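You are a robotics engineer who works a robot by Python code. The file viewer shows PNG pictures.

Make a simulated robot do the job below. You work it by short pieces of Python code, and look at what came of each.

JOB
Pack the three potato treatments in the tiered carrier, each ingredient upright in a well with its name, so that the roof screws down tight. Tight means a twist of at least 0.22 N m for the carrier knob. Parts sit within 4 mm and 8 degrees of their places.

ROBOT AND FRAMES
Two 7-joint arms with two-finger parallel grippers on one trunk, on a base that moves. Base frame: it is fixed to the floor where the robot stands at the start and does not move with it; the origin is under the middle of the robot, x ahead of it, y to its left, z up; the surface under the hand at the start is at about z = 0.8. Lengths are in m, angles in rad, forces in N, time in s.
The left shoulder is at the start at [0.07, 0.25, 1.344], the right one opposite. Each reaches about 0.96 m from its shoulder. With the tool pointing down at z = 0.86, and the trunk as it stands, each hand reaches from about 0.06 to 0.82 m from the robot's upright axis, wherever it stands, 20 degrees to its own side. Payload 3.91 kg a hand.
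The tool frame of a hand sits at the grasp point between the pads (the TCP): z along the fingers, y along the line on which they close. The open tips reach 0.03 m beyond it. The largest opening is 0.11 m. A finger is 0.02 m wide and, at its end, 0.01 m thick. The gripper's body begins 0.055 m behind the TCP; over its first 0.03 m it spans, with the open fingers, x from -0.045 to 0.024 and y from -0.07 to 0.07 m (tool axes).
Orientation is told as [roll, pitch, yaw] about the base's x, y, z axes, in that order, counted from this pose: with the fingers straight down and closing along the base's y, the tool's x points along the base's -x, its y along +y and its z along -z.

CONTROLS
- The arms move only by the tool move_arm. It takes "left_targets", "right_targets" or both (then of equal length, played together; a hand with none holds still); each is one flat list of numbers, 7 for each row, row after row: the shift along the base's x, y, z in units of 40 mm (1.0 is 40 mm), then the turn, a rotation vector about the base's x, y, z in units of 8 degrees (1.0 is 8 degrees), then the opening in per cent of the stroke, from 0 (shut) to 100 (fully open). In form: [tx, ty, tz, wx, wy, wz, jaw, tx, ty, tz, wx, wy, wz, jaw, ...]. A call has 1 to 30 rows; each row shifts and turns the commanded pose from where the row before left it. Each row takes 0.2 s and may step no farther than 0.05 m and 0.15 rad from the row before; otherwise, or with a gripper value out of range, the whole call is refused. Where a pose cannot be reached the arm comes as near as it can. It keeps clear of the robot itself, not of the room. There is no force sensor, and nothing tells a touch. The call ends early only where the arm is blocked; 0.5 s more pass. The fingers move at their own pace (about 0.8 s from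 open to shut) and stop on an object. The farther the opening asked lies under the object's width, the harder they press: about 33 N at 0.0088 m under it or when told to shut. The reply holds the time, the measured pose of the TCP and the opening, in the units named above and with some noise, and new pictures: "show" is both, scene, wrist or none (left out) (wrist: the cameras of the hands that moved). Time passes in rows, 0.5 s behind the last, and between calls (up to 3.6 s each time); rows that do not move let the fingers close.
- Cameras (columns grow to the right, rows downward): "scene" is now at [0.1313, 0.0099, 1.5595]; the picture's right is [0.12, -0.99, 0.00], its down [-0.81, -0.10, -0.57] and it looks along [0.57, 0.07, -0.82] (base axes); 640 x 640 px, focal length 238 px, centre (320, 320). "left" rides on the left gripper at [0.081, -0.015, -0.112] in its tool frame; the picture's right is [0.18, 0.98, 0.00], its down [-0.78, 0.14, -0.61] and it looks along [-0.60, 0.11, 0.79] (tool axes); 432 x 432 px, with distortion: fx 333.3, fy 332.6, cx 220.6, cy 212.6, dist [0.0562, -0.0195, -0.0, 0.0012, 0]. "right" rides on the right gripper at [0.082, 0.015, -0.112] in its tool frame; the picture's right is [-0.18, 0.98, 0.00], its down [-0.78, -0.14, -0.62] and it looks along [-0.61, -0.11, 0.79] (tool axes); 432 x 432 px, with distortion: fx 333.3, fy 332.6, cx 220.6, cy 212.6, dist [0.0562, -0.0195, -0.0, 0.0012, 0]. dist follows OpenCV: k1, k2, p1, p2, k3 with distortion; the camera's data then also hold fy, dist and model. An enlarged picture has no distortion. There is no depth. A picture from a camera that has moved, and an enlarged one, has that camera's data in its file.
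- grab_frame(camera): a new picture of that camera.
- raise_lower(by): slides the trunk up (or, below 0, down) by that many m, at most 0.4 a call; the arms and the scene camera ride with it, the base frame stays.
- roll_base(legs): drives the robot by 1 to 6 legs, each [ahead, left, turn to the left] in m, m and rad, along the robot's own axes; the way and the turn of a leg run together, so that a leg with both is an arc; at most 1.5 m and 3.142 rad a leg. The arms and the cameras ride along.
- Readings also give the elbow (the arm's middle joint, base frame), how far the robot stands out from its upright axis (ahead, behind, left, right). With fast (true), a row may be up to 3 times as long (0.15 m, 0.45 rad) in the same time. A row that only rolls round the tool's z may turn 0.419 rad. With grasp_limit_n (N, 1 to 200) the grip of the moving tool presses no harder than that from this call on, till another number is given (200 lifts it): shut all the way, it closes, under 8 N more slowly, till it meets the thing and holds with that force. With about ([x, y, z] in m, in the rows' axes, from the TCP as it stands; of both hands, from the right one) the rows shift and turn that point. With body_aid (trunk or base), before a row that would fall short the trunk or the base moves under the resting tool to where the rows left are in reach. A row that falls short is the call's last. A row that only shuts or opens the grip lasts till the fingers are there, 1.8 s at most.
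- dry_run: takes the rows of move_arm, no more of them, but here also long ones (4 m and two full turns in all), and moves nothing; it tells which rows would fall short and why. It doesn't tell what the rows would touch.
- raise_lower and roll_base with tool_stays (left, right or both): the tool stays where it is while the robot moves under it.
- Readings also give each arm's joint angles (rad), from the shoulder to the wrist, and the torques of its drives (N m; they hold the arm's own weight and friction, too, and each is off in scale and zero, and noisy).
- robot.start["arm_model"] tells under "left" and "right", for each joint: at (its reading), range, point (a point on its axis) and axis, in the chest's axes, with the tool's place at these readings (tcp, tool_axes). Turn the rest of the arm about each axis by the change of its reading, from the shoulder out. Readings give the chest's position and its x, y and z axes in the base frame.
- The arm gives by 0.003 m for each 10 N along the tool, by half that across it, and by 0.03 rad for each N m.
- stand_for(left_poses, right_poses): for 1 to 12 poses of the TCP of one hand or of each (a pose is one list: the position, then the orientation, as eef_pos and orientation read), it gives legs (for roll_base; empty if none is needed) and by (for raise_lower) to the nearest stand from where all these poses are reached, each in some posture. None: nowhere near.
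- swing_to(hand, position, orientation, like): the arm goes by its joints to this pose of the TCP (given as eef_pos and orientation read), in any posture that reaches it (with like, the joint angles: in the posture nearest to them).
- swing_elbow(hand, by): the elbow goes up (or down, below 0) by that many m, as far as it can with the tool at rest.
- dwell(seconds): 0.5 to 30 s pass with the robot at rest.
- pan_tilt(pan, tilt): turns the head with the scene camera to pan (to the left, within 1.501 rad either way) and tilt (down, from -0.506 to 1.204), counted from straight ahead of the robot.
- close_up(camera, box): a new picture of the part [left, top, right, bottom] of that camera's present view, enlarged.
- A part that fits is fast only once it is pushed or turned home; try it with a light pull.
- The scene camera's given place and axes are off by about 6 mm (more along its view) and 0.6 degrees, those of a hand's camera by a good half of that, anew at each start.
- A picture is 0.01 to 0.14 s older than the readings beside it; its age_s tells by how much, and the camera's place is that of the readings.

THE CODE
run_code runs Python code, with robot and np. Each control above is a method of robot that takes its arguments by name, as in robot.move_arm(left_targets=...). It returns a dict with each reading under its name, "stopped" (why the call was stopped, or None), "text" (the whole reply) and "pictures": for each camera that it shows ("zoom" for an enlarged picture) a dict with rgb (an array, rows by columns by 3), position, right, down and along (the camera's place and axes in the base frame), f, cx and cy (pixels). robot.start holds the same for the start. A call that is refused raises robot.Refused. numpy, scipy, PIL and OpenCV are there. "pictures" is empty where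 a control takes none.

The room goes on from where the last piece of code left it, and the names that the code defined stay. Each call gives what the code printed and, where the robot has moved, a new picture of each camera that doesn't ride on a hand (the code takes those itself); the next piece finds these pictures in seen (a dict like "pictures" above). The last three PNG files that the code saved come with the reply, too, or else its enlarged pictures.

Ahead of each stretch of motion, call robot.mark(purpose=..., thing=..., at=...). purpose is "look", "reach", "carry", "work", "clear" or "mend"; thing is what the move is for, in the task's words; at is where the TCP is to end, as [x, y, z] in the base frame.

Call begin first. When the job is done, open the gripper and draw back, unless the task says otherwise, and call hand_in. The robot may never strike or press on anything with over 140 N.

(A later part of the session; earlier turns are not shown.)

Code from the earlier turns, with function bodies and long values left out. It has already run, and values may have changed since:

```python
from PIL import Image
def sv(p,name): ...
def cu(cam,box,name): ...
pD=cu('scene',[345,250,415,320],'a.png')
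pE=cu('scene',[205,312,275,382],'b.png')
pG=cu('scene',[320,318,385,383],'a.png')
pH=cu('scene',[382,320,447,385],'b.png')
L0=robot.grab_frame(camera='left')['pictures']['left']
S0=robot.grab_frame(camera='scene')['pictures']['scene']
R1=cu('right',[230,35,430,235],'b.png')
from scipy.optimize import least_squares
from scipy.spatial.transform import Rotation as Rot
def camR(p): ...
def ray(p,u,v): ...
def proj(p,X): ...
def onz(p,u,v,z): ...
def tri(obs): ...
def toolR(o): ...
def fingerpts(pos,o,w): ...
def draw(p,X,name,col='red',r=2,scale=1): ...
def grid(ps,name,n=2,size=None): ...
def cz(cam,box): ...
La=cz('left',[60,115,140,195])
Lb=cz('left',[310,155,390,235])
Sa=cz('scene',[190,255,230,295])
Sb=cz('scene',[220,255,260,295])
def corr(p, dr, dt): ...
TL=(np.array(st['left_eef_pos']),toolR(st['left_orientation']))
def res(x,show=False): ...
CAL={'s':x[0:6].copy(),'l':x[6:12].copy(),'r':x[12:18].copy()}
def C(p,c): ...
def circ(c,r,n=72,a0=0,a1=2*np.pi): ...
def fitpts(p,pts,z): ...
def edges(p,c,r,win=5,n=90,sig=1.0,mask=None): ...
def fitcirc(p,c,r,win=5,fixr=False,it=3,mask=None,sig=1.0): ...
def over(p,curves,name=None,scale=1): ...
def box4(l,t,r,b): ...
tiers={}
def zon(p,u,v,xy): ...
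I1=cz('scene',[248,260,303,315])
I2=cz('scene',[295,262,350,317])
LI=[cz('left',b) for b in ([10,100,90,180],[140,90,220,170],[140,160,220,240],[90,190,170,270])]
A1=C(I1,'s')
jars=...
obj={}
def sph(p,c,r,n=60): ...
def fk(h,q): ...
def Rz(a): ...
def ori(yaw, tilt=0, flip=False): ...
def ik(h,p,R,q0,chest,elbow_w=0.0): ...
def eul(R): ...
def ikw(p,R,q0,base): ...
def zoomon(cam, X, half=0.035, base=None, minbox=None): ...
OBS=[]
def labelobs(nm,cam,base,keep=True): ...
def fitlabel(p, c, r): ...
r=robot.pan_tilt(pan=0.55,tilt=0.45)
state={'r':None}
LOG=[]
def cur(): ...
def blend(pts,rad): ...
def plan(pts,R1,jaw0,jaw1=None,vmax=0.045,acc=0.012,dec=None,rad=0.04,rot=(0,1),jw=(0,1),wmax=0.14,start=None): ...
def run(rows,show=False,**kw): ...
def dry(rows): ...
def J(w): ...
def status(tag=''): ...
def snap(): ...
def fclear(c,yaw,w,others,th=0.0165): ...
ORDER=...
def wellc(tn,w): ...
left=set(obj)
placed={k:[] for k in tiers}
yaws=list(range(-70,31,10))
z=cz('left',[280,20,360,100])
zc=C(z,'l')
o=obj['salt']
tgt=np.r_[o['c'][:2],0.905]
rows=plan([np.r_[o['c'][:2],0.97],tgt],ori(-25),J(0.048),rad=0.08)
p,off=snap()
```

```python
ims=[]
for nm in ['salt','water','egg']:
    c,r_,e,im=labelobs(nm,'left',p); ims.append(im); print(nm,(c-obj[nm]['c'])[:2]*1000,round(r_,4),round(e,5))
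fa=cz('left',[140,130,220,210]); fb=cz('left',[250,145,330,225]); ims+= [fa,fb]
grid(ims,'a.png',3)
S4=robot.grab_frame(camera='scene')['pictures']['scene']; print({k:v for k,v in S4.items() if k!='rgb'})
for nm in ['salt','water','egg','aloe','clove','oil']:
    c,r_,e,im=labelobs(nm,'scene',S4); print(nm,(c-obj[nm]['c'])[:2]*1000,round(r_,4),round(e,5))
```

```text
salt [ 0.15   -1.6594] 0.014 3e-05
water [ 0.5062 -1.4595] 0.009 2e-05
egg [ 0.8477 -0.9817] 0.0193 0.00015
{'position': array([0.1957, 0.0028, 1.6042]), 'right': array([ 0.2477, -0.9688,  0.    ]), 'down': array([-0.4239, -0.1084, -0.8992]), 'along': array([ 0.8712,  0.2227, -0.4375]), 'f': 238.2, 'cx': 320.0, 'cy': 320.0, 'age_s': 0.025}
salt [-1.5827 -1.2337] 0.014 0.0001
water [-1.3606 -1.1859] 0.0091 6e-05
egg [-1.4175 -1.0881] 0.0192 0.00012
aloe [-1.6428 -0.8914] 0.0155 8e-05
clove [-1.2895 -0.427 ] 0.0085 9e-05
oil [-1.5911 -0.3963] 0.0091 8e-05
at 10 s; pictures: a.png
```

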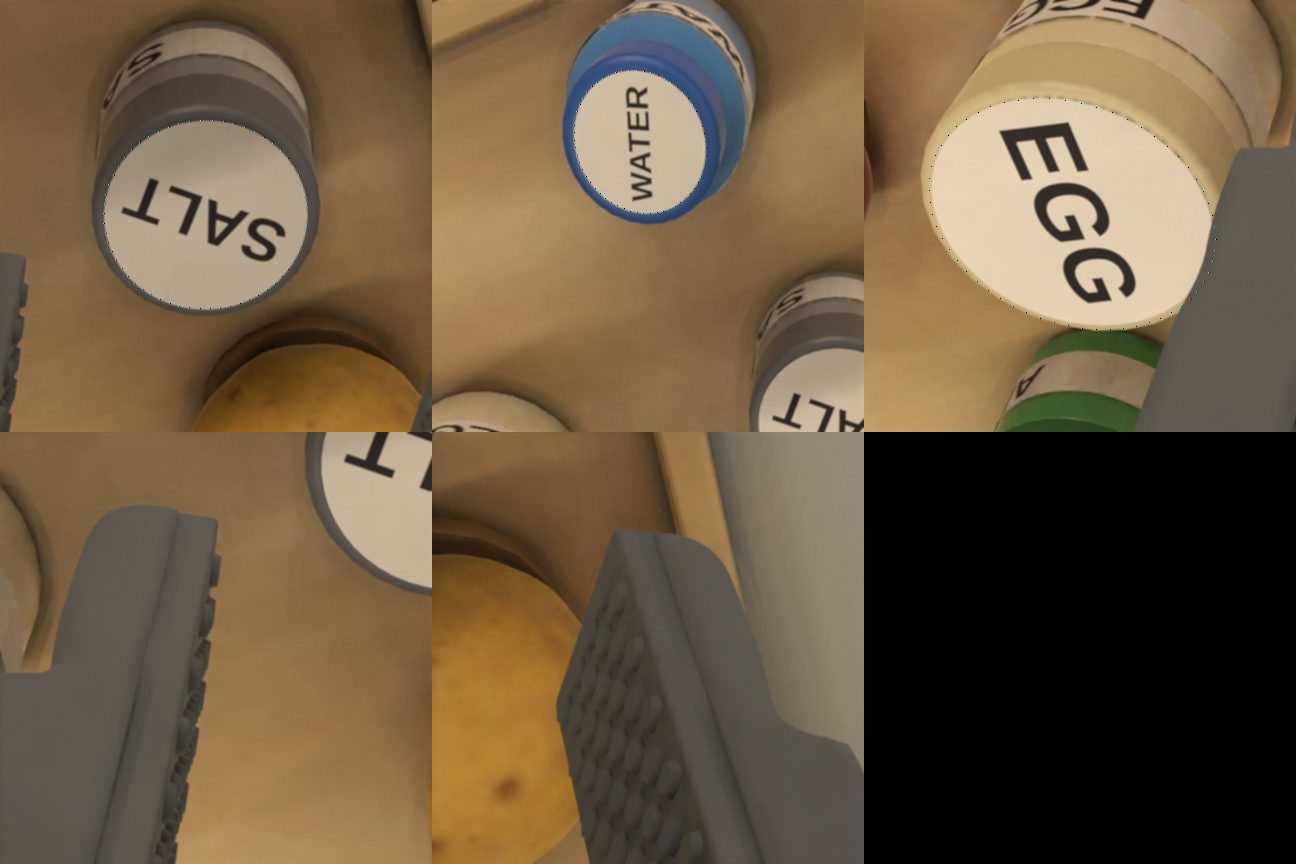

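```python
OBS=[o for o in OBS if not (o[1]=='s' and o[2].startswith('cotton'))]
for nm,(pp,*_) in jars.items():
    raw=I1 if pp is A1 else I2
    if not nm.startswith('cotton'):
        c=fitlabel(pp,obj[nm]['c'],obj[nm]['rl'])[0]; OBS.append((raw,'s',nm,*proj(pp,c)[0]))
for raw,nm in ((LI[1],'water'),(LI[2],'salt')):
    pc_=C(raw,'l'); c=fitlabel(pc_,obj[nm]['c'],obj[nm]['rl'])[0]; OBS.append((raw,'l',nm,*proj(pc_,c)[0]))
OBS.append((pD,'s','tip',400,89)); OBS.append((R1,'r','tip',290.5,401))
for raw,tn in ((pG,'green'),(pH,'yellow'),(pE,'pink')):
    OBS.append((raw,'s',tn,*proj(C(raw,'s'),tiers[tn]['c'])[0]))
for tn in tiers:
    z=zoomon('scene',tiers[tn]['c'],0.125,S4); zc=C(z,'s'); c,r_,e,n=fitcirc(zc,tiers[tn]['c']+[-.0012,-.001,0],0.09,4); print(tn,(c-tiers[tn]['c'])*1000,r_,e); OBS.append((z,'s',tn,*proj(zc,c)[0]))
LM={nm:obj[nm]['c'].copy() for nm in jars}; LM['tip']=np.array([.7327,-.1292,1.031]); LM.update({tn:tiers[tn]['c'].copy() for tn in tiers})
# nominal mount of the left camera (tool frame)
Rs=[R.T@camR(p_).T for t,R,p_ in LOG]+[TL[1].T@camR(L0).T]
MR=Rot.from_matrix(Rs).mean().as_matrix(); print(MR.T,[np.round(Rot.from_matrix(MR.T@R_).as_rotvec(),4) for R_ in Rs])
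Mt=np.array([0.0813,-0.015,-0.112])
def toolof(p):
    R=camR(p).T@MR.T; return np.array(p['position'])-R@Mt,R
FO=[(La,1,-1,.11,273,103),(Lb,1,1,.11,197,95),(Lb,-1,1,.11,116,266),(fa,1,-1,.048,217,87),(fb,1,1,.048,187,98),(fb,-1,1,.048,124,271)]
FS=[(Sa,1,1,317,462),(Sa,-1,1,354,387),(Sb,1,-1,411,514)]
def BA(show=True,sp=0.0003,sr=0.0005):
    names=sorted({o[2] for o in OBS}); shots=sorted({(o[1],)+tuple(o[0]['position']) for o in OBS})
    si={s:i for i,s in enumerate(shots)}; ni={n:i for i,n in enumerate(names)}; nS=len(shots)
    pre=[(camR(p),np.array(p['position']),p['f'],p['cx'],p['cy'],c,si[(c,)+tuple(p['position'])],ni[n],u,v) for p,c,n,u,v in OBS]
    def f(x,ret=False):
        Cc={'s':x[0:6],'l':x[6:12],'r':x[12:18]}; dM=x[18:21]; tz,hw,dw=x[21:24]; Sh=x[24:24+6*nS].reshape(-1,6); W=x[24+6*nS:].reshape(-1,3); r=[];rep=[]
        Rc={k:Rot.from_rotvec(v[:3]).as_matrix() for k,v in Cc.items()}; Rs_=Rot.from_rotvec(Sh[:,:3]).as_matrix()
        for Rm,pos,ff,cx,cy,c,s,n,u,v in pre:
            q=Rc[c]@Rs_[s]@(Rm@(W[n]-pos)-Cc[c][3:]-Sh[s,3:]); e=np.array([ff*q[0]/q[2]+cx-u,ff*q[1]/q[2]+cy-v])*q[2]/ff; r.extend(e/(0.00015 if c=='l' else 0.00025)); rep.append((c,s,names[n],np.round(e*1000,2)))
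        for p,sx,sy,w,u,v in FO:
            t,R=toolof(p); e=proj(corr(p,Cc['l'][:3],Cc['l'][3:]),t+R@(dM+[sx*hw,sy*(w/2+dw),tz]))[0]-[u,v]; r.extend(e/2); rep.append(('fing',np.round(e,1)))
        t,R=toolof(L0); s0=Sh[si[('s',)+tuple(S0['position'])]]
        for p,sx,sy,u,v in FS:
            e=proj(corr(p,Cc['s'][:3]+s0[:3],Cc['s'][3:]+s0[3:]),t+R@(dM+[sx*hw,sy*(.055+dw),tz]))[0]-[u,v]; r.extend(e/2); rep.append(('fingS',np.round(e,1)))
        r.extend(x[0:3]/0.0105); r.extend(x[3:6]/np.array([.006,.006,.01])); r.extend(x[6:9]/.006); r.extend(x[9:12]/.0035); r.extend((x[12:15]-CAL0['r'][:3])/.003); r.extend((x[15:18]-CAL0['r'][3:])/.002)
        r.extend(dM/np.array([.0007,.0007,.0007])); r.extend([(tz-.029)/.003,(hw-.01)/.0005,(dw-.0008)/.0005]); r.extend(np.ravel(Sh/np.r_[[sr]*3,[sp]*3]))
        return (rep,Sh,W) if ret else np.array(r)
    x0=np.r_[CAL['s'],CAL['l'],CAL['r'],0,0,0,.028,.0097,.0008,np.zeros(6*nS),np.ravel([LM[n] for n in names])]
    s=least_squares(f,x0,x_scale=.001,loss='soft_l1'); rep,Sh,W=f(s.x,True); sd=np.sqrt(np.diag(np.linalg.inv(s.jac.T@s.jac)))
    if show:
        print('cost',s.cost,len(s.fun)-len(x0)); print(s.x[:18].reshape(3,6)); print(sd[:18].reshape(3,6)); print('dM,tz,hw,dw',s.x[18:24],sd[18:24])
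        print([q for q in rep if q[0].startswith('fing') or np.abs(q[-1]).max()>0.3]); print(np.round(Sh*1000,2))
        for n,w in zip(names,W): print(n,w,np.round((w-LM[n])*1000,1),np.round(1000*sd[24+6*nS+3*ni[n]:][:3],1))
    return s.x,dict(zip(names,W))
CAL0={k:v.copy() for k,v in CAL.items()}
xb,Wb=BA()
```

```text
green [-0.5674 -0.3319  0.    ] 0.08967579182839887 9.075570719165038e-05
yellow [-0.4679  0.1592  0.    ] 0.08964018344401191 9.16725599655055e-05
pink [-0.6531 -1.2694  0.    ] 0.08975293840514276 9.353696384498122e-05
[[ 0.1788  0.9839  0.0001]
 [-0.776   0.141  -0.6148]
 [-0.6049  0.1099  0.7887]] [array([0.0002, 0.0016, 0.0012]), array([-0.0014,  0.0002, -0.0013]), array([ 0.0012, -0.0017,  0.0001])]
code29:41: RuntimeWarning: invalid value encountered in sqrt
  s=least_squares(f,x0,x_scale=.001,loss='soft_l1'); rep,Sh,W=f(s.x,True); sd=np.sqrt(np.diag(np.linalg.inv(s.jac.T@s.jac)))
cost 8.923528605650997 54
[[ 0.0197  0.012  -0.0023 -0.0015  0.0049 -0.0059]
 [ 0.0001 -0.0007  0.0006 -0.0042 -0.0013 -0.    ]
 [-0.0006  0.0016 -0.0006 -0.0002  0.0054  0.0052]]
[[0.0014 0.0016 0.0012 0.0015 0.0011 0.0012]
 [0.0021 0.0019 0.0013 0.0008 0.001  0.0013]
 [0.0029 0.003  0.003  0.0019 0.0014 0.002 ]]
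dM,tz,hw,dw [-0.0003 -0.0003 -0.      0.0286  0.0096  0.0007] [0.0007 0.0007 0.0007 0.0015 0.0001 0.0002]
[('fing', array([0.1, 1. ])), ('fing', array([0.2, 1.2])), ('fing', array([ 0.3, -0.7])), ('fing', array([ 0.3, -1.3])), ('fing', array([-2.6, -1.4])), ('fing', array([0.7, 1.3])), ('fingS', array([-1.8, -0. ])), ('fingS', array([-0.2, -0.1])), ('fingS', array([0.7, 0.7]))]
[[ 0.17 -0.08 -0.01  0.09  0.2   0.06]
 [-0.   -0.03 -0.07  0.1  -0.02 -0.13]
 [-0.18  0.09  0.07 -0.18 -0.2   0.03]
 [-0.    0.    0.   -0.   -0.    0.  ]
 [ 0.16 -0.32  0.07  0.09  0.08  0.05]
 [-0.08 -0.01 -0.03  0.01 -0.03 -0.03]
 [-0.05  0.37 -0.04 -0.11 -0.04 -0.02]]
aloe [0.7682 0.2023 0.8475] [-2.  -1.8  1.3] [1.  0.8 1.9]
clove [0.8291 0.0266 0.8594] [ 0.1 -0.9 -0.6] [1.1 0.9 2. ]
cotton1 [0.8114 0.0912 0.8903] [-29.7   9.4  41.9] [nan nan nan]
cotton2 [0.7944 0.0824 0.7936] [ 24.9 -13.6 -55. ] [21858171.9 10672499.9 49531197.3]
cotton3 [ 0.7389 -0.0385  0.6856] [  39.4  -69.5 -162.4] [ 6963430.2 11668014.7 27994918.2]
egg [0.7029 0.2413 0.8557] [-1.7 -2.   1.5] [0.8 0.7 1.7]
green [ 0.5067 -0.0457  0.8229] [ 0.  -0.9  0.9] [2.2 0.9 4.7]
honey [0.828  0.3451 0.8545] [-3.4 -3.   2.1] [1.4 1.1 2.3]
oil [0.7829 0.0174 0.8619] [-2.2 -1.   1.9] [3.4 0.9 4.2]
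pink [0.4814 0.3505 0.8218] [ 0.2 -1.6 -0.2] [1.7 1.9 4.2]
salt [0.6927 0.3204 0.8459] [-2.6 -2.9  2.5] [0.8 0.7 1.8]
tip [ 0.7323 -0.1294  1.0313] [-0.4 -0.2  0.3] [3.9 1.1 3.6]
water [0.6384 0.3063 0.8615] [-1.9 -2.7  2.1] [0.7 0.7 1.7]
yellow [ 0.5204 -0.2568  0.8231] [ 0.2 -0.5  1.1] [2.9 2.  5.8]
at 10 s; pictures: 111_zoom.png, 112_zoom.png, 113_zoom.png
```

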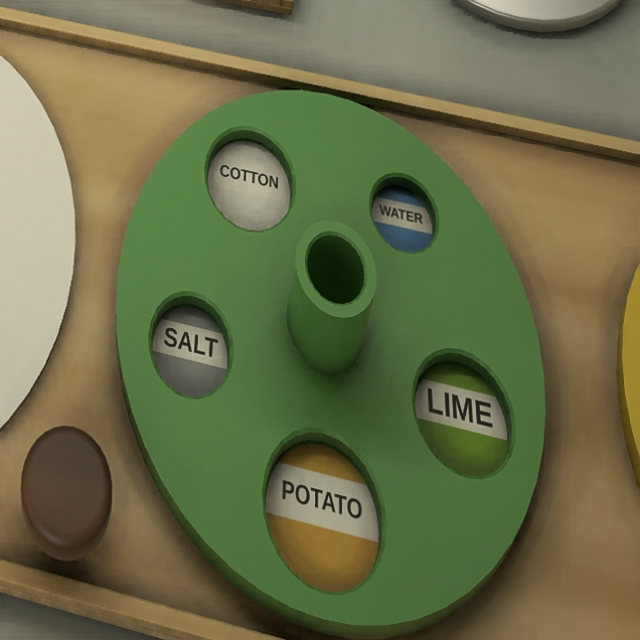

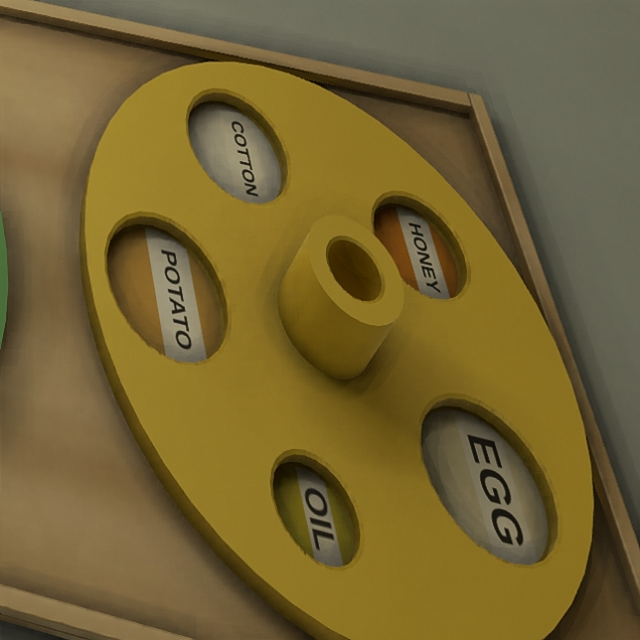

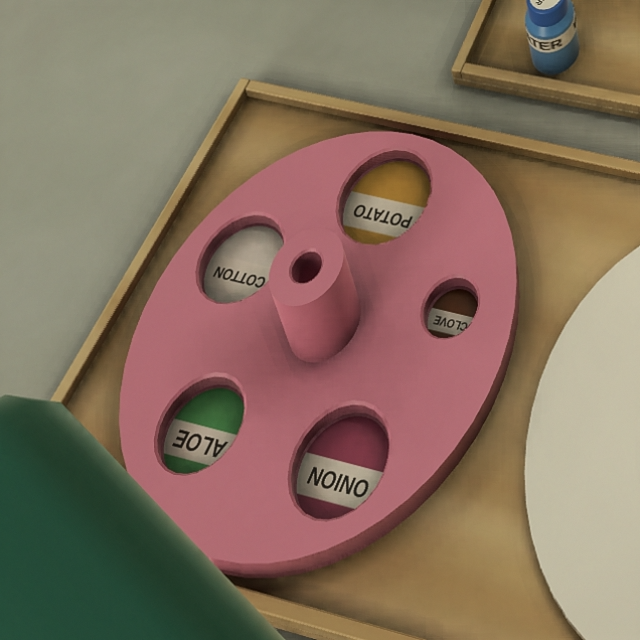

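```python
import os,glob
OBS=[o for o in OBS if not o[2].startswith('cotton')]
GEO={}
def adopt(xb,Wb):
    CAL['s']=xb[0:6].copy();CAL['l']=xb[6:12].copy(); GEO['dM']=xb[18:21].copy(); GEO['tz']=xb[21]
    for n,w in Wb.items():
        if n in jars and n.startswith('cotton') and not any(o[2]==n for o in OBS): continue
        LM[n]=w.copy()
        if n in obj and not obj[n].get('moved'): obj[n]['c']=w.copy(); obj[n]['top']=w[2]
adopt(xb,Wb)
def snap():
    p=robot.grab_frame(camera='left')['pictures']['left']; state['p']=p; return p
def tool(p):
    t,R=toolof(p); return t+R@GEO['dM'],R
def cur(): return tool(snap())
def status(tag=''):
    r=state['r']; t,R=cur(); LOG.append((np.array(r['left_eef_pos']),toolR(r['left_orientation']),state['p']))
    print(tag,'t',r['time'],'cam-pos',t,'read',r['left_eef_pos'],'ori',eul(R).round(3),'w',r['left_gripper_width'],'q',r['left_joint angles'])
def mark(pu,th,at): robot.mark(purpose=pu,thing=th,at=[round(float(v),4) for v in at])
def grip(j): return np.array([[0,0,0,0,0,0,j]],float)
o=obj['salt']; tgt=np.r_[o['c'][:2],0.854]; print(cur()[0],tgt)
rows=plan([np.r_[o['c'][:2],0.885],tgt],ori(-25),J(0.048),vmax=0.025,rad=0.01); print(len(rows))
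run(np.vstack([rows,grip(0)]),grasp_limit_n=12); status(tgt)
p=state['p']; sv(p,'a.png')
c,r_,e,im=labelobs('salt','left',p,keep=False); print(c,r_,e); sv(im,'b.png')
```

```text
[0.6957 0.3214 0.9069] [0.6927 0.3204 0.854 ]
4
STOPPED stopped in row 5 (left hand): the arm was blocked; the commanded pose is now the measured one
time: 15.1
left_eef_pos: [0.6953, 0.3205, 0.8718]
left_orientation: [-0.006, -0.018, -0.435]
left_gripper_width: 0.0003
left_joint angles: [0.37, 1.025, -0.63, 1.529, 1.066, -1.353, 0.141]
left_joint torques: [10.21, 9.46, 3.95, 3.57, 0.0, -0.06, 0.01]
left_elbow: [0.3808, 0.5028, 1.148]
right_eef_pos: [0.2585, -0.3539, 0.9307]
right_orientation: [-0.003, -0.085, -0.299]
right_gripper_width: 0.1099
right_joint angles: [-0.365, 0.211, -0.028, 2.424, 0.188, -1.953, 0.19]
right_joint torques: [-0.18, 4.77, 1.11, 6.67, -0.24, -0.01, 0.1]
right_elbow: [-0.0977, -0.3097, 0.9725]
left joints allow a turn about the tool's z of: [3.142, -4.363]
trunk travel left (down, up): [-0.779, 0.161]
robot x, y, heading: [0.0464, -0.0083, -0.3]
stands out: [0.567, 0.29, 0.666, 0.395]
chest position: [0.0538, -0.0066, 1.3436]
chest axes: [[0.956, -0.2933, -0.0019], [0.2933, 0.956, -0.0012], [0.0022, 0.0006, 1.0]]
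head pan, tilt: [0.548, 0.45]
stopped in row 5 (left hand): the arm was blocked; the commanded pose is now the measured one
Traceback (most recent call last):
  File "code30", line 24, in <module>
    run(np.vstack([rows,grip(0)]),grasp_limit_n=12); status(tgt)
    ~~~^^^^^^^^^^^^^^^^^^^^^^^^^^^^^^^^^^^^^^^^^^^^
  File "code26", line 35, in run
    if r['stopped']: print('STOPPED',r['stopped']); print(r['text']); raise RuntimeError('stopped')
                                                                      ^^^^^^^^^^^^^^^^^^^^^^^^^^^^^
RuntimeError: stopped
at 15 s; pictures: scene
```

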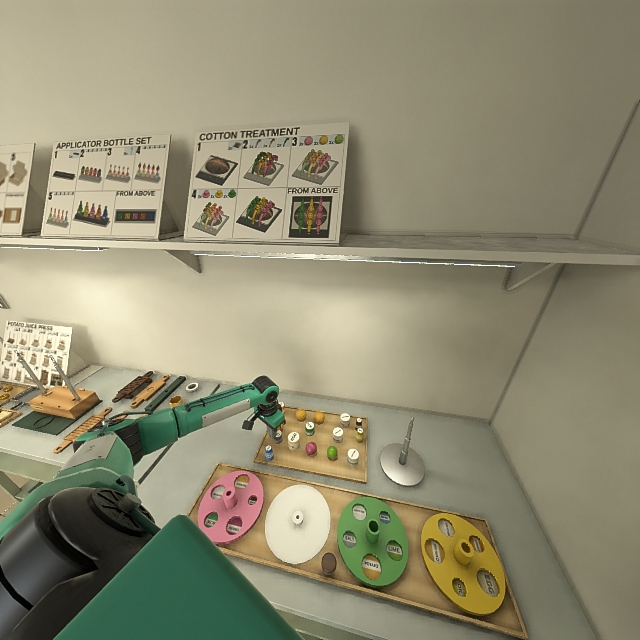

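```python
print(rows); p=snap(); print(tool(p)[0],eul(tool(p)[1])); sv(p,'a.png')
sv(cz('left',[150,100,310,260]),'b.png')
sv(cz('scene',[245,405,305,465]),'c.png')
```

```text
[[-0.0266 -0.0088 -0.1916  0.001   0.0015  0.0011 43.6364]
 [-0.0468 -0.0155 -0.4674  0.0041  0.006   0.0044 43.6364]
 [-0.0027 -0.0009 -0.4703  0.0041  0.006   0.0044 43.6364]
 [ 0.      0.     -0.1937  0.001   0.0015  0.0011 43.6364]]
[0.6941 0.3199 0.8733] [-0.0042 -0.0188 -0.4341]
at 15 s; pictures: a.png, b.png, c.png
```

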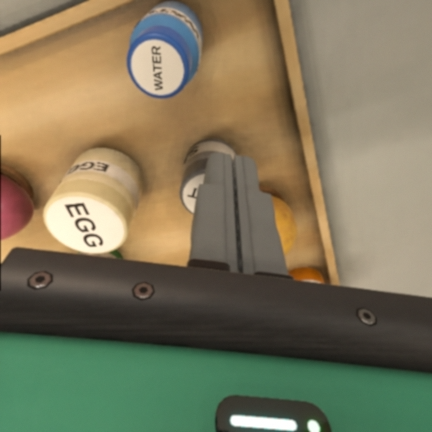

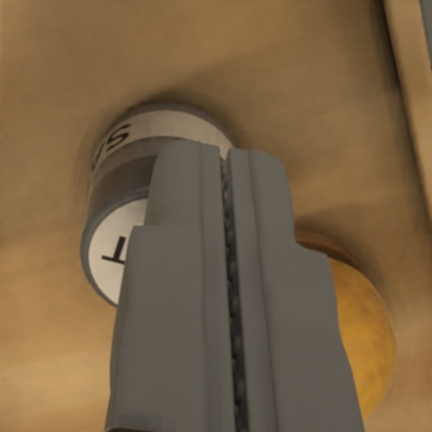

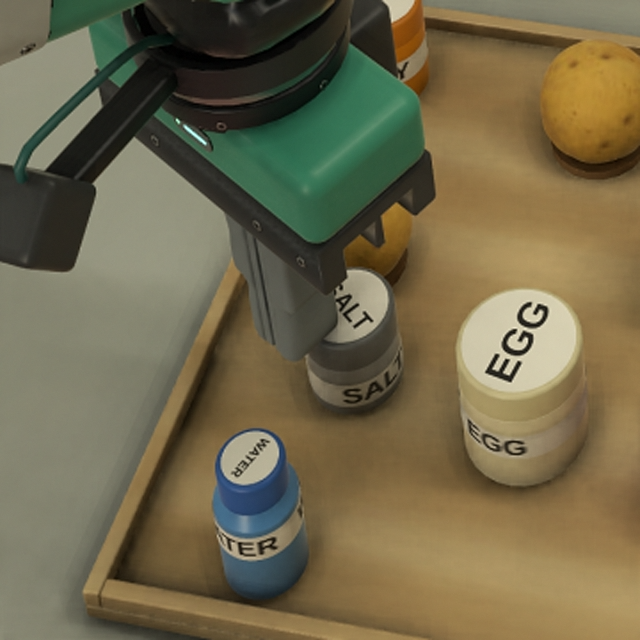

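```python
z=cz('scene',[258,418,298,458]); zc=C(z,'s'); zl=cz('left',[165,125,265,225]); zlc=C(zl,'l')
Image.fromarray(z['rgb']).resize((960,960),Image.LANCZOS).save('a.png')
Image.fromarray(zl['rgb']).resize((864,864),Image.LANCZOS).save('b.png')
for nm in ['water','egg']:
    c,r_,e,im=labelobs(nm,'left',p,keep=False); print(nm,(c-obj[nm]['c'])[:2]*1000,round(r_,4),round(e,5))
S5=robot.grab_frame(camera='scene')['pictures']['scene']
zz=cz('scene',[245,405,305,465]); print(onz(C(zz,'s'),355,302,0.8459))
print(robot.start.get('text'))
```

```text
water [-0.7485  1.5499] 0.009 0.0
egg [-1.0396  1.5937] 0.0191 0.00011
[0.7093 0.3031 0.8459]
time: 0.0
left_eef_pos: [0.5751, 0.3509, 1.0595]
left_orientation: [0.002, -0.001, 0.0]
left_gripper_width: 0.11
left_joint angles: [0.688, 0.789, -0.557, 1.777, 1.025, -1.93, 0.574]
left_joint torques: [18.89, 5.54, 4.74, 5.32, 0.06, -0.07, -0.06]
left_elbow: [0.2667, 0.5265, 1.1332]
right_eef_pos: [0.6362, -0.2178, 1.1081]
right_orientation: [-0.001, 0.001, 0.0]
right_gripper_width: 0.1099
right_joint angles: [0.956, 0.51, -0.742, 1.609, 0.998, -2.014, 0.738]
right_joint torques: [24.98, 3.15, 7.27, 4.03, -0.08, -0.14, -0.1]
right_elbow: [0.3671, -0.4323, 1.1504]
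trunk travel left (down, up): [-0.779, 0.161]
robot x, y, heading: [-0.002, 0.0018, -0.002]
stands out: [0.693, 0.29, 0.614, 0.52]
chest position: [0.006, -0.0006, 1.3449]
chest axes: [[1.0, 0.0, -0.004], [0.0, 1.0, -0.0005], [0.004, 0.0005, 1.0]]
head pan, tilt: [0.12, 0.956]
at 15 s; pictures: a.png, b.png
```

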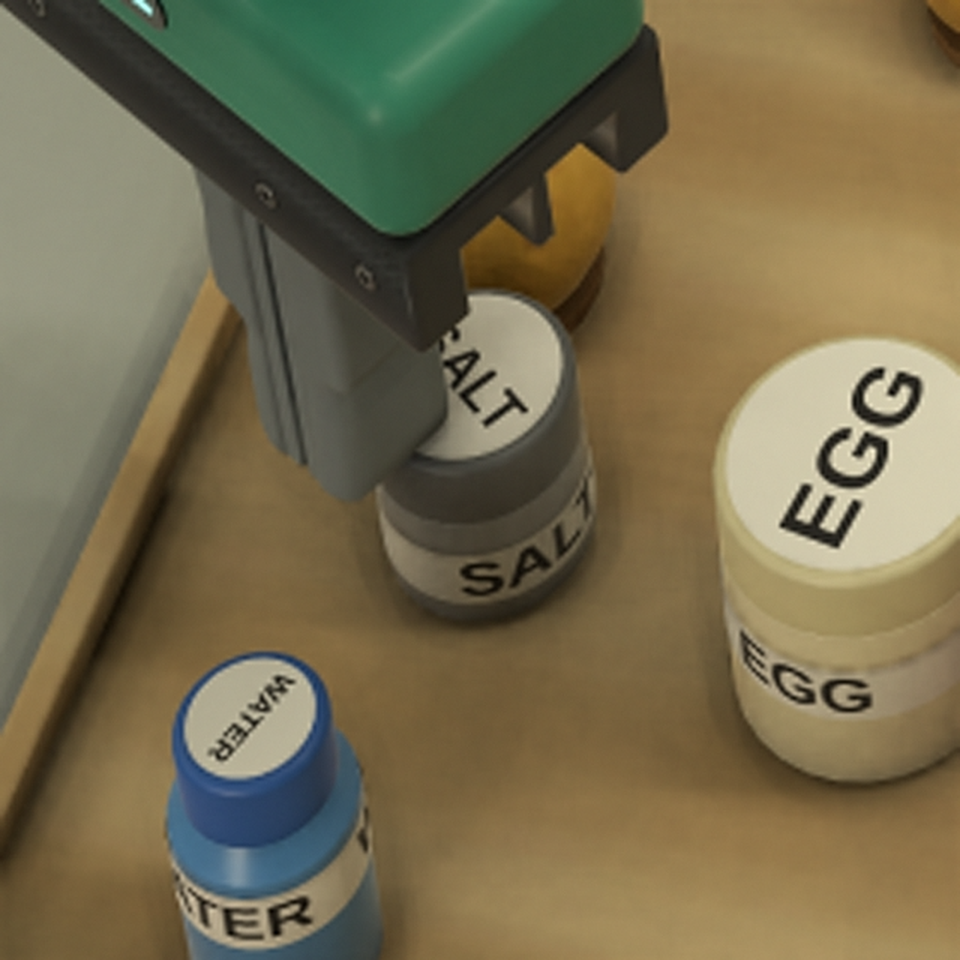

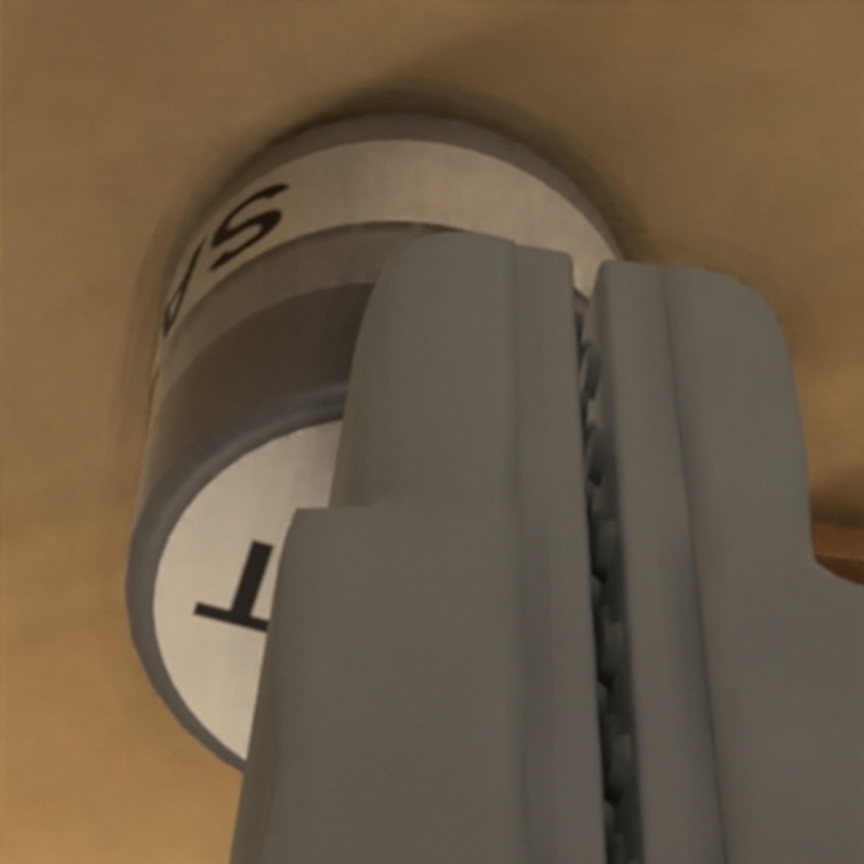

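```python
c,r_,e,n=fitlabel(zc,[0.7093,0.3031,0.8459],0.014); print(c,r_,e,n)
obj['salt']['c']=np.array([0.7093,0.3031,0.8459]); obj['salt']['moved']=True
for k in ['potato1','potato2','potato3','onion','lime']: obj[k]['c']=obj[k]['c']+[-0.002,-0.002,0.0015]
for k in ['cotton1','cotton2','cotton3']: obj[k]['c']=obj[k]['c']+[-0.0015,-0.001,0.0015]; obj[k]['top']=obj[k]['c'][2]
o=obj['salt']
print([(y,round(1000*fclear(o['c'],y,0.046,[(obj[k]['c'],obj[k]['r']) for k in obj if k!='salt']))) for y in range(-90,61,10)])
t0,R0_=cur()
rows=plan([t0+[0,0,0.03],np.r_[o['c'][:2],0.908]],ori(35),0,J(0.046),vmax=0.02,acc=0.008,rad=0.015,rot=(0.25,1),jw=(0.2,1)); print(rows.round(2)); print(dry(rows))
mark('mend','salt',np.r_[o['c'][:2],0.908])
run(rows,show=True); status(); sv(state['p'],'a.png')
```

```text
[0.7074 0.3053 0.8459] 0.014038866599383979 7.773319876795692e-05 64
[(-90, -10), (-80, -17), (-70, -17), (-60, -17), (-50, -18), (-40, -16), (-30, -9), (-20, -3), (-10, 2), (0, 2), (10, 1), (20, 3), (30, 8), (40, 14), (50, 10), (60, 6)]
[[ 0.    0.    0.03  0.    0.    0.    0.  ]
 [ 0.    0.    0.06  0.    0.    0.    0.  ]
 [ 0.    0.    0.09  0.    0.    0.    0.  ]
 [ 0.    0.    0.09  0.    0.    0.   41.82]
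 [ 0.    0.    0.09  0.    0.01  0.34 41.82]
 [ 0.   -0.    0.09  0.    0.01  0.64 41.82]
 [ 0.01 -0.02  0.09  0.    0.02  0.79 41.82]
 [ 0.03 -0.03  0.08  0.    0.02  0.9  41.82]
 [ 0.04 -0.05  0.07  0.    0.02  0.95 41.82]
 [ 0.05 -0.06  0.05  0.    0.02  0.96 41.82]
 [ 0.06 -0.06  0.04  0.    0.02  0.92 41.82]
 [ 0.06 -0.07  0.02  0.    0.02  0.82 41.82]
 [ 0.06 -0.07  0.02  0.    0.01  0.68 41.82]
 [ 0.04 -0.05  0.01  0.    0.01  0.36 41.82]
 [ 0.02 -0.02  0.01  0.    0.    0.12 41.82]]
every row is in reach
time: 19.1
left_eef_pos: [0.7095, 0.3052, 0.9043]
left_orientation: [-0.001, 0.006, 0.61]
left_gripper_width: 0.0458
left_joint angles: [0.372, 0.939, -0.482, 1.536, 0.995, -1.524, 1.157]
left_joint torques: [13.99, 10.27, 5.28, 5.24, 0.05, 0.08, -0.1]
left_elbow: [0.3824, 0.4854, 1.1226]
right_eef_pos: [0.2589, -0.3537, 0.9298]
right_orientation: [-0.003, -0.087, -0.299]
right_gripper_width: 0.1099
right_joint angles: [-0.368, 0.211, -0.028, 2.424, 0.188, -1.948, 0.188]
right_joint torques: [0.62, 4.23, 1.13, 7.09, -0.01, -0.16, -0.06]
right_elbow: [-0.0971, -0.3105, 0.9713]
left joints allow a turn about the tool's z of: [4.189, -3.316]
trunk travel left (down, up): [-0.779, 0.161]
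robot x, y, heading: [0.0462, -0.0085, -0.3]
stands out: [0.598, 0.29, 0.649, 0.395]
chest position: [0.0535, -0.0069, 1.344]
chest axes: [[0.956, -0.2934, -0.0019], [0.2934, 0.956, -0.001], [0.0022, 0.0004, 1.0]]
head pan, tilt: [0.548, 0.45]
 t 19.1 cam-pos [0.7092 0.3052 0.9061] read [0.7095, 0.3052, 0.9043] ori [-0.002  0.007  0.61 ] w 0.0458 q [0.372, 0.939, -0.482, 1.536, 0.995, -1.524, 1.157]
at 19 s; pictures: scene, a.png
```

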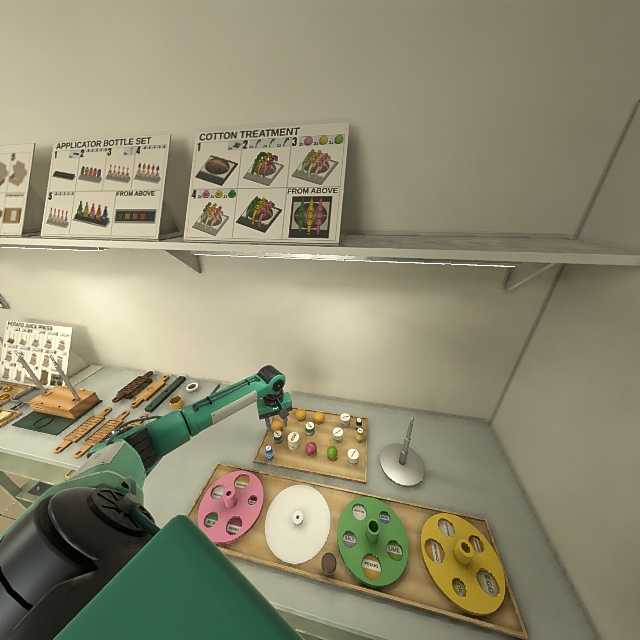

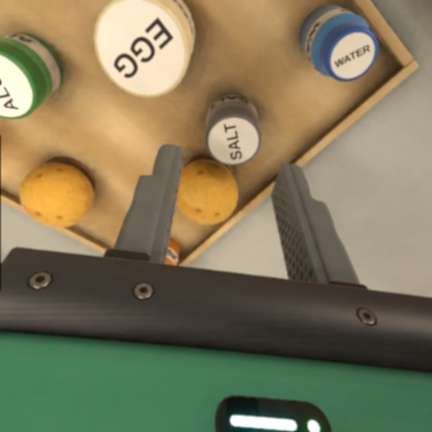

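```python
p=state['p']; ims=[]
LM['salt_b']=obj['salt']['c'].copy()
for nm in ['salt','water','egg']:
    c,r_,e,im=labelobs(nm,'left',p); ims.append(im); print(nm,c,(c-obj[nm]['c'])[:2]*1000,round(r_,4),round(e,5))
    if nm=='salt': OBS[-1]=OBS[-1][:2]+('salt_b',)+OBS[-1][3:]
S5=robot.grab_frame(camera='scene')['pictures']['scene']
for nm in ['salt','water','egg','aloe','clove','oil']:
    c,r_,e,im=labelobs(nm,'scene',S5); print('scene',nm,(c-obj[nm]['c'])[:2]*1000,round(r_,4),round(e,5))
    if nm=='salt': OBS[-1]=OBS[-1][:2]+('salt_b',)+OBS[-1][3:]; ims.append(im)
grid([{'rgb':np.array(Image.fromarray(i['rgb']).resize((432,432)))} for i in ims],'a.png',2)
xb,Wb=BA(sp=0.0004,sr=0.0007)
for t,R,p_ in LOG: print(((t-tool(p_)[0])*1000).round(1),(Rot.from_matrix(R@tool(p_)[1].T).as_rotvec()*1000).round(1))
```

```text
salt [0.7064 0.3066 0.8459] [-2.8787  3.5196] 0.014 0.0
water [0.6384 0.3081 0.8615] [0.0024 1.8243] 0.009 0.0
egg [0.7026 0.243  0.8557] [-0.2521  1.6603] 0.0189 1e-05
scene salt [-2.6495  1.4783] 0.014 9e-05
scene water [ 0.2211 -0.2001] 0.009 7e-05
scene egg [ 0.2541 -0.4245] 0.0191 0.0001
scene aloe [ 0.1928 -0.4048] 0.0155 6e-05
scene clove [ 0.0067 -0.3937] 0.0086 8e-05
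scene oil [ 0.0628 -0.3463] 0.009 9e-05
cost 11.300069160999552 72
[[ 0.0195  0.0134 -0.0023 -0.0015  0.0053 -0.0056]
 [-0.0002 -0.0023  0.0004 -0.0041 -0.0015 -0.0011]
 [-0.0006  0.0016 -0.0006 -0.0002  0.0053  0.0052]]
[[0.0015 0.0016 0.0012 0.0015 0.0011 0.0013]
 [0.0024 0.002  0.0014 0.0006 0.001  0.0013]
 [0.0029 0.003  0.003  0.0019 0.0015 0.002 ]]
dM,tz,hw,dw [ 0.0005 -0.     -0.0001  0.028   0.0096  0.0007] [0.0006 0.0005 0.0007 0.0016 0.0001 0.0002]
[('fing', array([0.1, 1. ])), ('fing', array([0.1, 1.3])), ('fing', array([ 0.1, -0.5])), ('fing', array([ 0.4, -1.3])), ('fing', array([-2.2, -1.2])), ('fing', array([0.9, 1.6])), ('fingS', array([-1.5,  0.1])), ('fingS', array([ 0.2, -0.1])), ('fingS', array([1.6, 0.9]))]
[[ 0.3  -0.17 -0.03  0.2   0.36  0.13]
 [-0.04  0.04 -0.22  0.15 -0.1  -0.28]
 [-0.29  0.07  0.02 -0.1  -0.3   0.17]
 [-0.13  0.06  0.25 -0.43 -0.28 -0.18]
 [-0.    0.    0.   -0.   -0.    0.  ]
 [ 0.01 -0.45  0.22  0.17  0.06  0.12]
 [ 0.04 -0.09  0.06  0.03  0.03 -0.04]
 [-0.04  0.26 -0.24 -0.11 -0.07 -0.05]
 [ 0.03  0.28 -0.05 -0.09 -0.   -0.04]]
aloe [0.7671 0.2031 0.8485] [-1.1  0.8  1. ] [0.9 0.6 2. ]
clove [0.8279 0.0278 0.8603] [-1.2  1.2  0.9] [1.1 0.8 2.1]
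egg [0.7019 0.242  0.8565] [-1.   0.8  0.9] [0.7 0.6 1.8]
green [ 0.5068 -0.0447  0.8226] [ 0.1  1.  -0.4] [2.2 0.9 4.7]
honey [0.8268 0.3459 0.8554] [-1.1  0.8  0.9] [1.3 0.9 2.3]
oil [0.7823 0.0186 0.8623] [-0.6  1.2  0.3] [3.  0.8 3.9]
pink [0.4807 0.3509 0.8229] [-0.8  0.4  1.1] [1.7 1.8 4.2]
salt [0.6917 0.3211 0.8468] [-1.   0.7  0.9] [0.7 0.5 1.9]
salt_b [0.7056 0.3057 0.8465] [-3.7  2.6  0.6] [0.8 0.7 2.1]
tip [ 0.7338 -0.1287  1.0296] [ 1.5  0.6 -1.7] [3.9 1.  3.6]
water [0.6376 0.3069 0.8624] [-0.9  0.7  0.8] [0.6 0.5 1.8]
yellow [ 0.5209 -0.2561  0.8218] [ 0.6  0.8 -1.2] [2.9 2.  5.8]
[-0.6 -0.2 -1.5] [-2.  0.  0.]
[-0.2  2.6 -0.7] [ 1.   1.2 -1.1]
[ 0.3 -0.  -1.8] [1.2 0.1 0.5]
at 19 s; pictures: a.png
```

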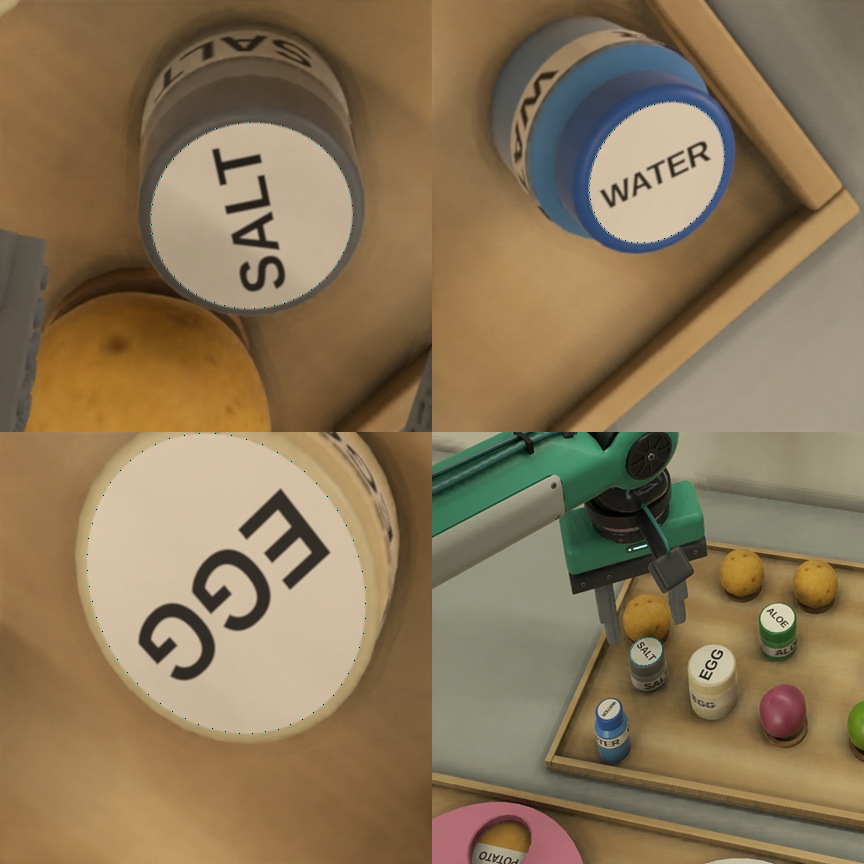

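```python
adopt(xb,Wb); obj['salt']['c']=Wb['salt_b'].copy()
RL=dict(salt=.014,water=.009,egg=.019,aloe=.0155,honey=.014,clove=.0085,oil=.009,cotton1=.017,cotton2=.017,cotton3=.017)
for k,v in RL.items(): obj[k]['rl']=v
p=snap(); t0,R0_=tool(p)
c,r_,e,im=labelobs('salt','left',p,keep=False); print(t0,c,r_,e)
tgt=np.r_[c[:2],0.8555]
rows=plan([np.r_[c[:2],0.89],tgt],ori(35),J(0.046),vmax=0.014,acc=0.008,dec=0.006,rad=0.008); print(rows.round(2))
mark('reach','salt',tgt)
run(rows); status(tgt); print(state['r']['left_joint torques']); sv(state['p'],'a.png')
```

```text
[0.7084 0.3049 0.9061] [0.7055 0.3063 0.8465] 0.01396402090556853 5.0922965987212215e-06
[[-0.02  0.01 -0.11  0.   -0.    0.   41.82]
 [-0.04  0.02 -0.28  0.01 -0.01  0.   41.82]
 [-0.01  0.   -0.29  0.01 -0.01  0.   41.82]
 [ 0.    0.   -0.29  0.01 -0.01  0.   41.82]
 [ 0.    0.   -0.21  0.01 -0.    0.   41.82]
 [ 0.    0.   -0.09  0.   -0.    0.   41.82]]
[0.7055 0.3063 0.8555] t 20.6 cam-pos [0.7054 0.3054 0.8551] read [0.7052, 0.3076, 0.853] ori [ 0.004 -0.001  0.611] w 0.0458 q [0.34, 0.89, -0.51, 1.456, 0.941, -1.438, 1.127]
[14.0, 10.19, 5.05, 5.86, 0.03, 0.03, -0.01]
at 21 s; pictures: scene, a.png
```

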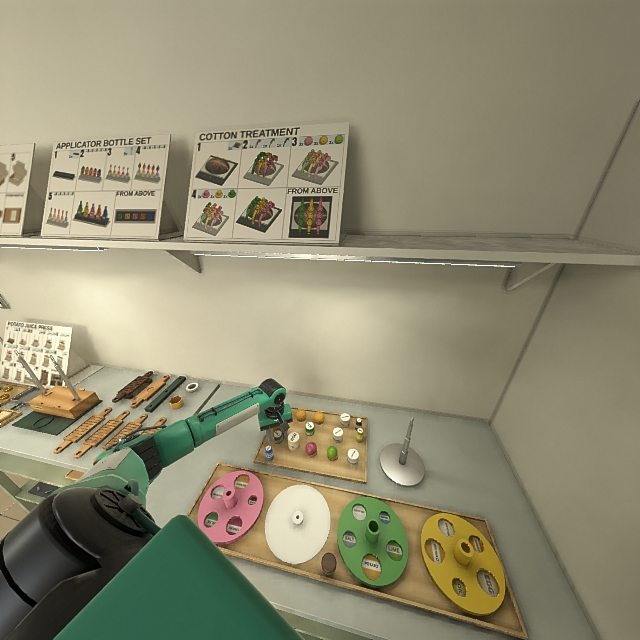

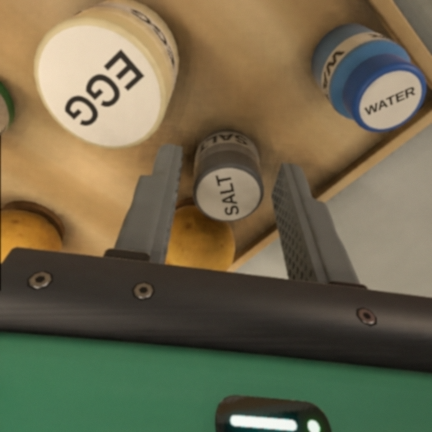

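```python
def label3d(nm,p,c0=None,rl=None):
    # centre of a lid label in 3D from its known radius; also in the tool frame
    o=obj[nm]; c=np.array(o['c'] if c0 is None else c0,float); rl=rl or o['rl']
    z=zoomon('left',c,0.024,p); zc=C(z,'l')
    for k in range(2):
        c,r_,e,n=fitlabel(zc,c,rl)
        E=c.copy()
        # unbiased radius
        c2,r2,e,n=fitlabel(zc,c,r_); c2,r2,e,n=fitlabel(zc,c2,r2); c2,r2,e,n=fitlabel(zc,c2,r2)
        c=zc['position']+(c2-zc['position'])*rl/r2
    t,R=tool(p); return c,R.T@(c-t),e,over(zc,[circ(c,rl,60)])
c,ct,e,im=label3d('salt',state['p']); print(c,ct,e)
assert abs(ct[0])<0.003 and abs(ct[1])<0.003
run(grip(0)); status(); print(state['r']['left_joint torques'])
c,ct,e,im=label3d('salt',state['p']); print(c,ct,e); grid([state['p'],im],'a.png')
```

```text
[0.7064 0.3055 0.8459] [-0.0009 -0.0006  0.0091] 8.774106582572216e-07
 t 22.3 cam-pos [0.7052 0.3058 0.8555] read [0.7069, 0.3067, 0.8538] ori [ 0.003 -0.001  0.61 ] w 0.0311 q [0.342, 0.89, -0.508, 1.454, 0.942, -1.438, 1.126]
[13.16, 9.98, 5.19, 5.66, 0.22, -0.15, -0.1]
[0.7056 0.3062 0.8456] [-0.0005  0.0001  0.0099] 1.1713039019811688e-06
at 22 s; pictures: scene, a.png
```

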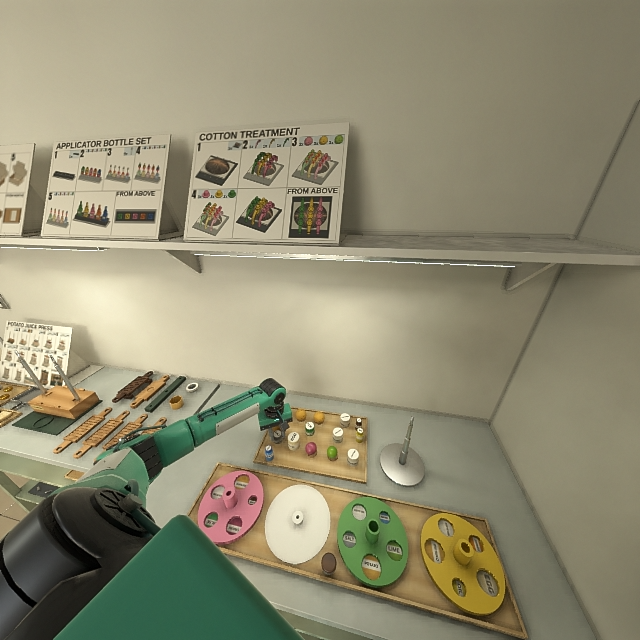

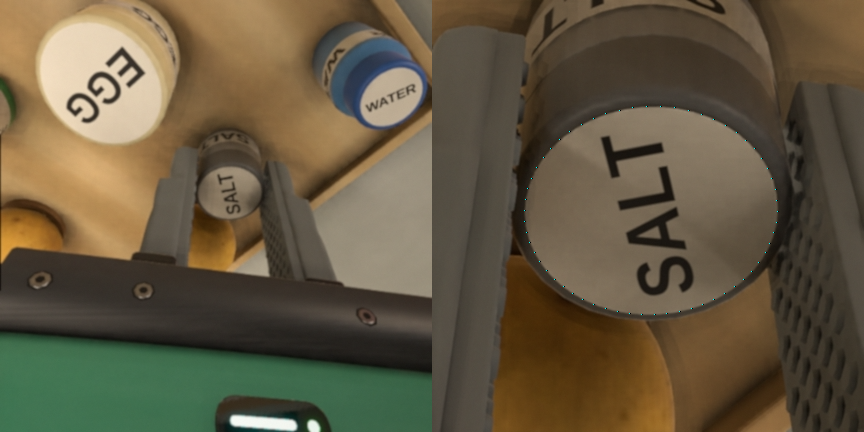

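```python
for tn in tiers: tiers[tn]['c']=np.r_[tiers[tn]['c'][:2]+[-0.0007,0.0],0.8235]
H=dict(salt=.0354,water=.0514,egg=.046,aloe=.038,honey=.044,clove=.051,oil=.052,cotton1=.04,cotton2=.04,cotton3=.04)
held=dict(nm='salt',off=ct.copy(),bot=ct[2]+H['salt'])
def carry(nm,tn,w,yaw,gap=0.014):
    t0,R0_=cur(); W=wellc(tn,w); R=ori(yaw); off=R@np.r_[held['off'][:2],0]
    tgt=np.r_[W[:2]-off[:2],W[2]+held['bot']+gap]; zt=0.888+held['bot']
    rows=plan([np.r_[t0[:2],zt+0.008],np.r_[tgt[:2],zt+0.008],tgt],R,0,vmax=0.045,acc=0.010,dec=0.007,rad=[0.035,0.025],rot=(0.12,0.88))
    d=dry(rows); assert 'every row' in d,d
    mark('carry',nm.rstrip('123'),np.r_[tgt[:2],W[2]-0.010+held['bot']]); run(rows); status(tgt)
carry('salt','green','salt',-25); p=state['p']; sv(p,'a.png')
z=zoomon('left',wellc('green','salt'),0.035,p); zc=C(z,'l'); over(zc,[circ(wellc('green','salt'),0.0181,60)],'b.png',2)
```

```text
[0.4838 0.0103 0.8828] t 26.9 cam-pos [0.4847 0.0108 0.8823] read [0.4863, 0.0107, 0.8809] ori [-0.001 -0.004 -0.435] w 0.0313 q [0.422, 0.602, -0.997, 2.012, 0.679, -1.698, 0.929]
at 27 s; pictures: scene, a.png, b.png
```

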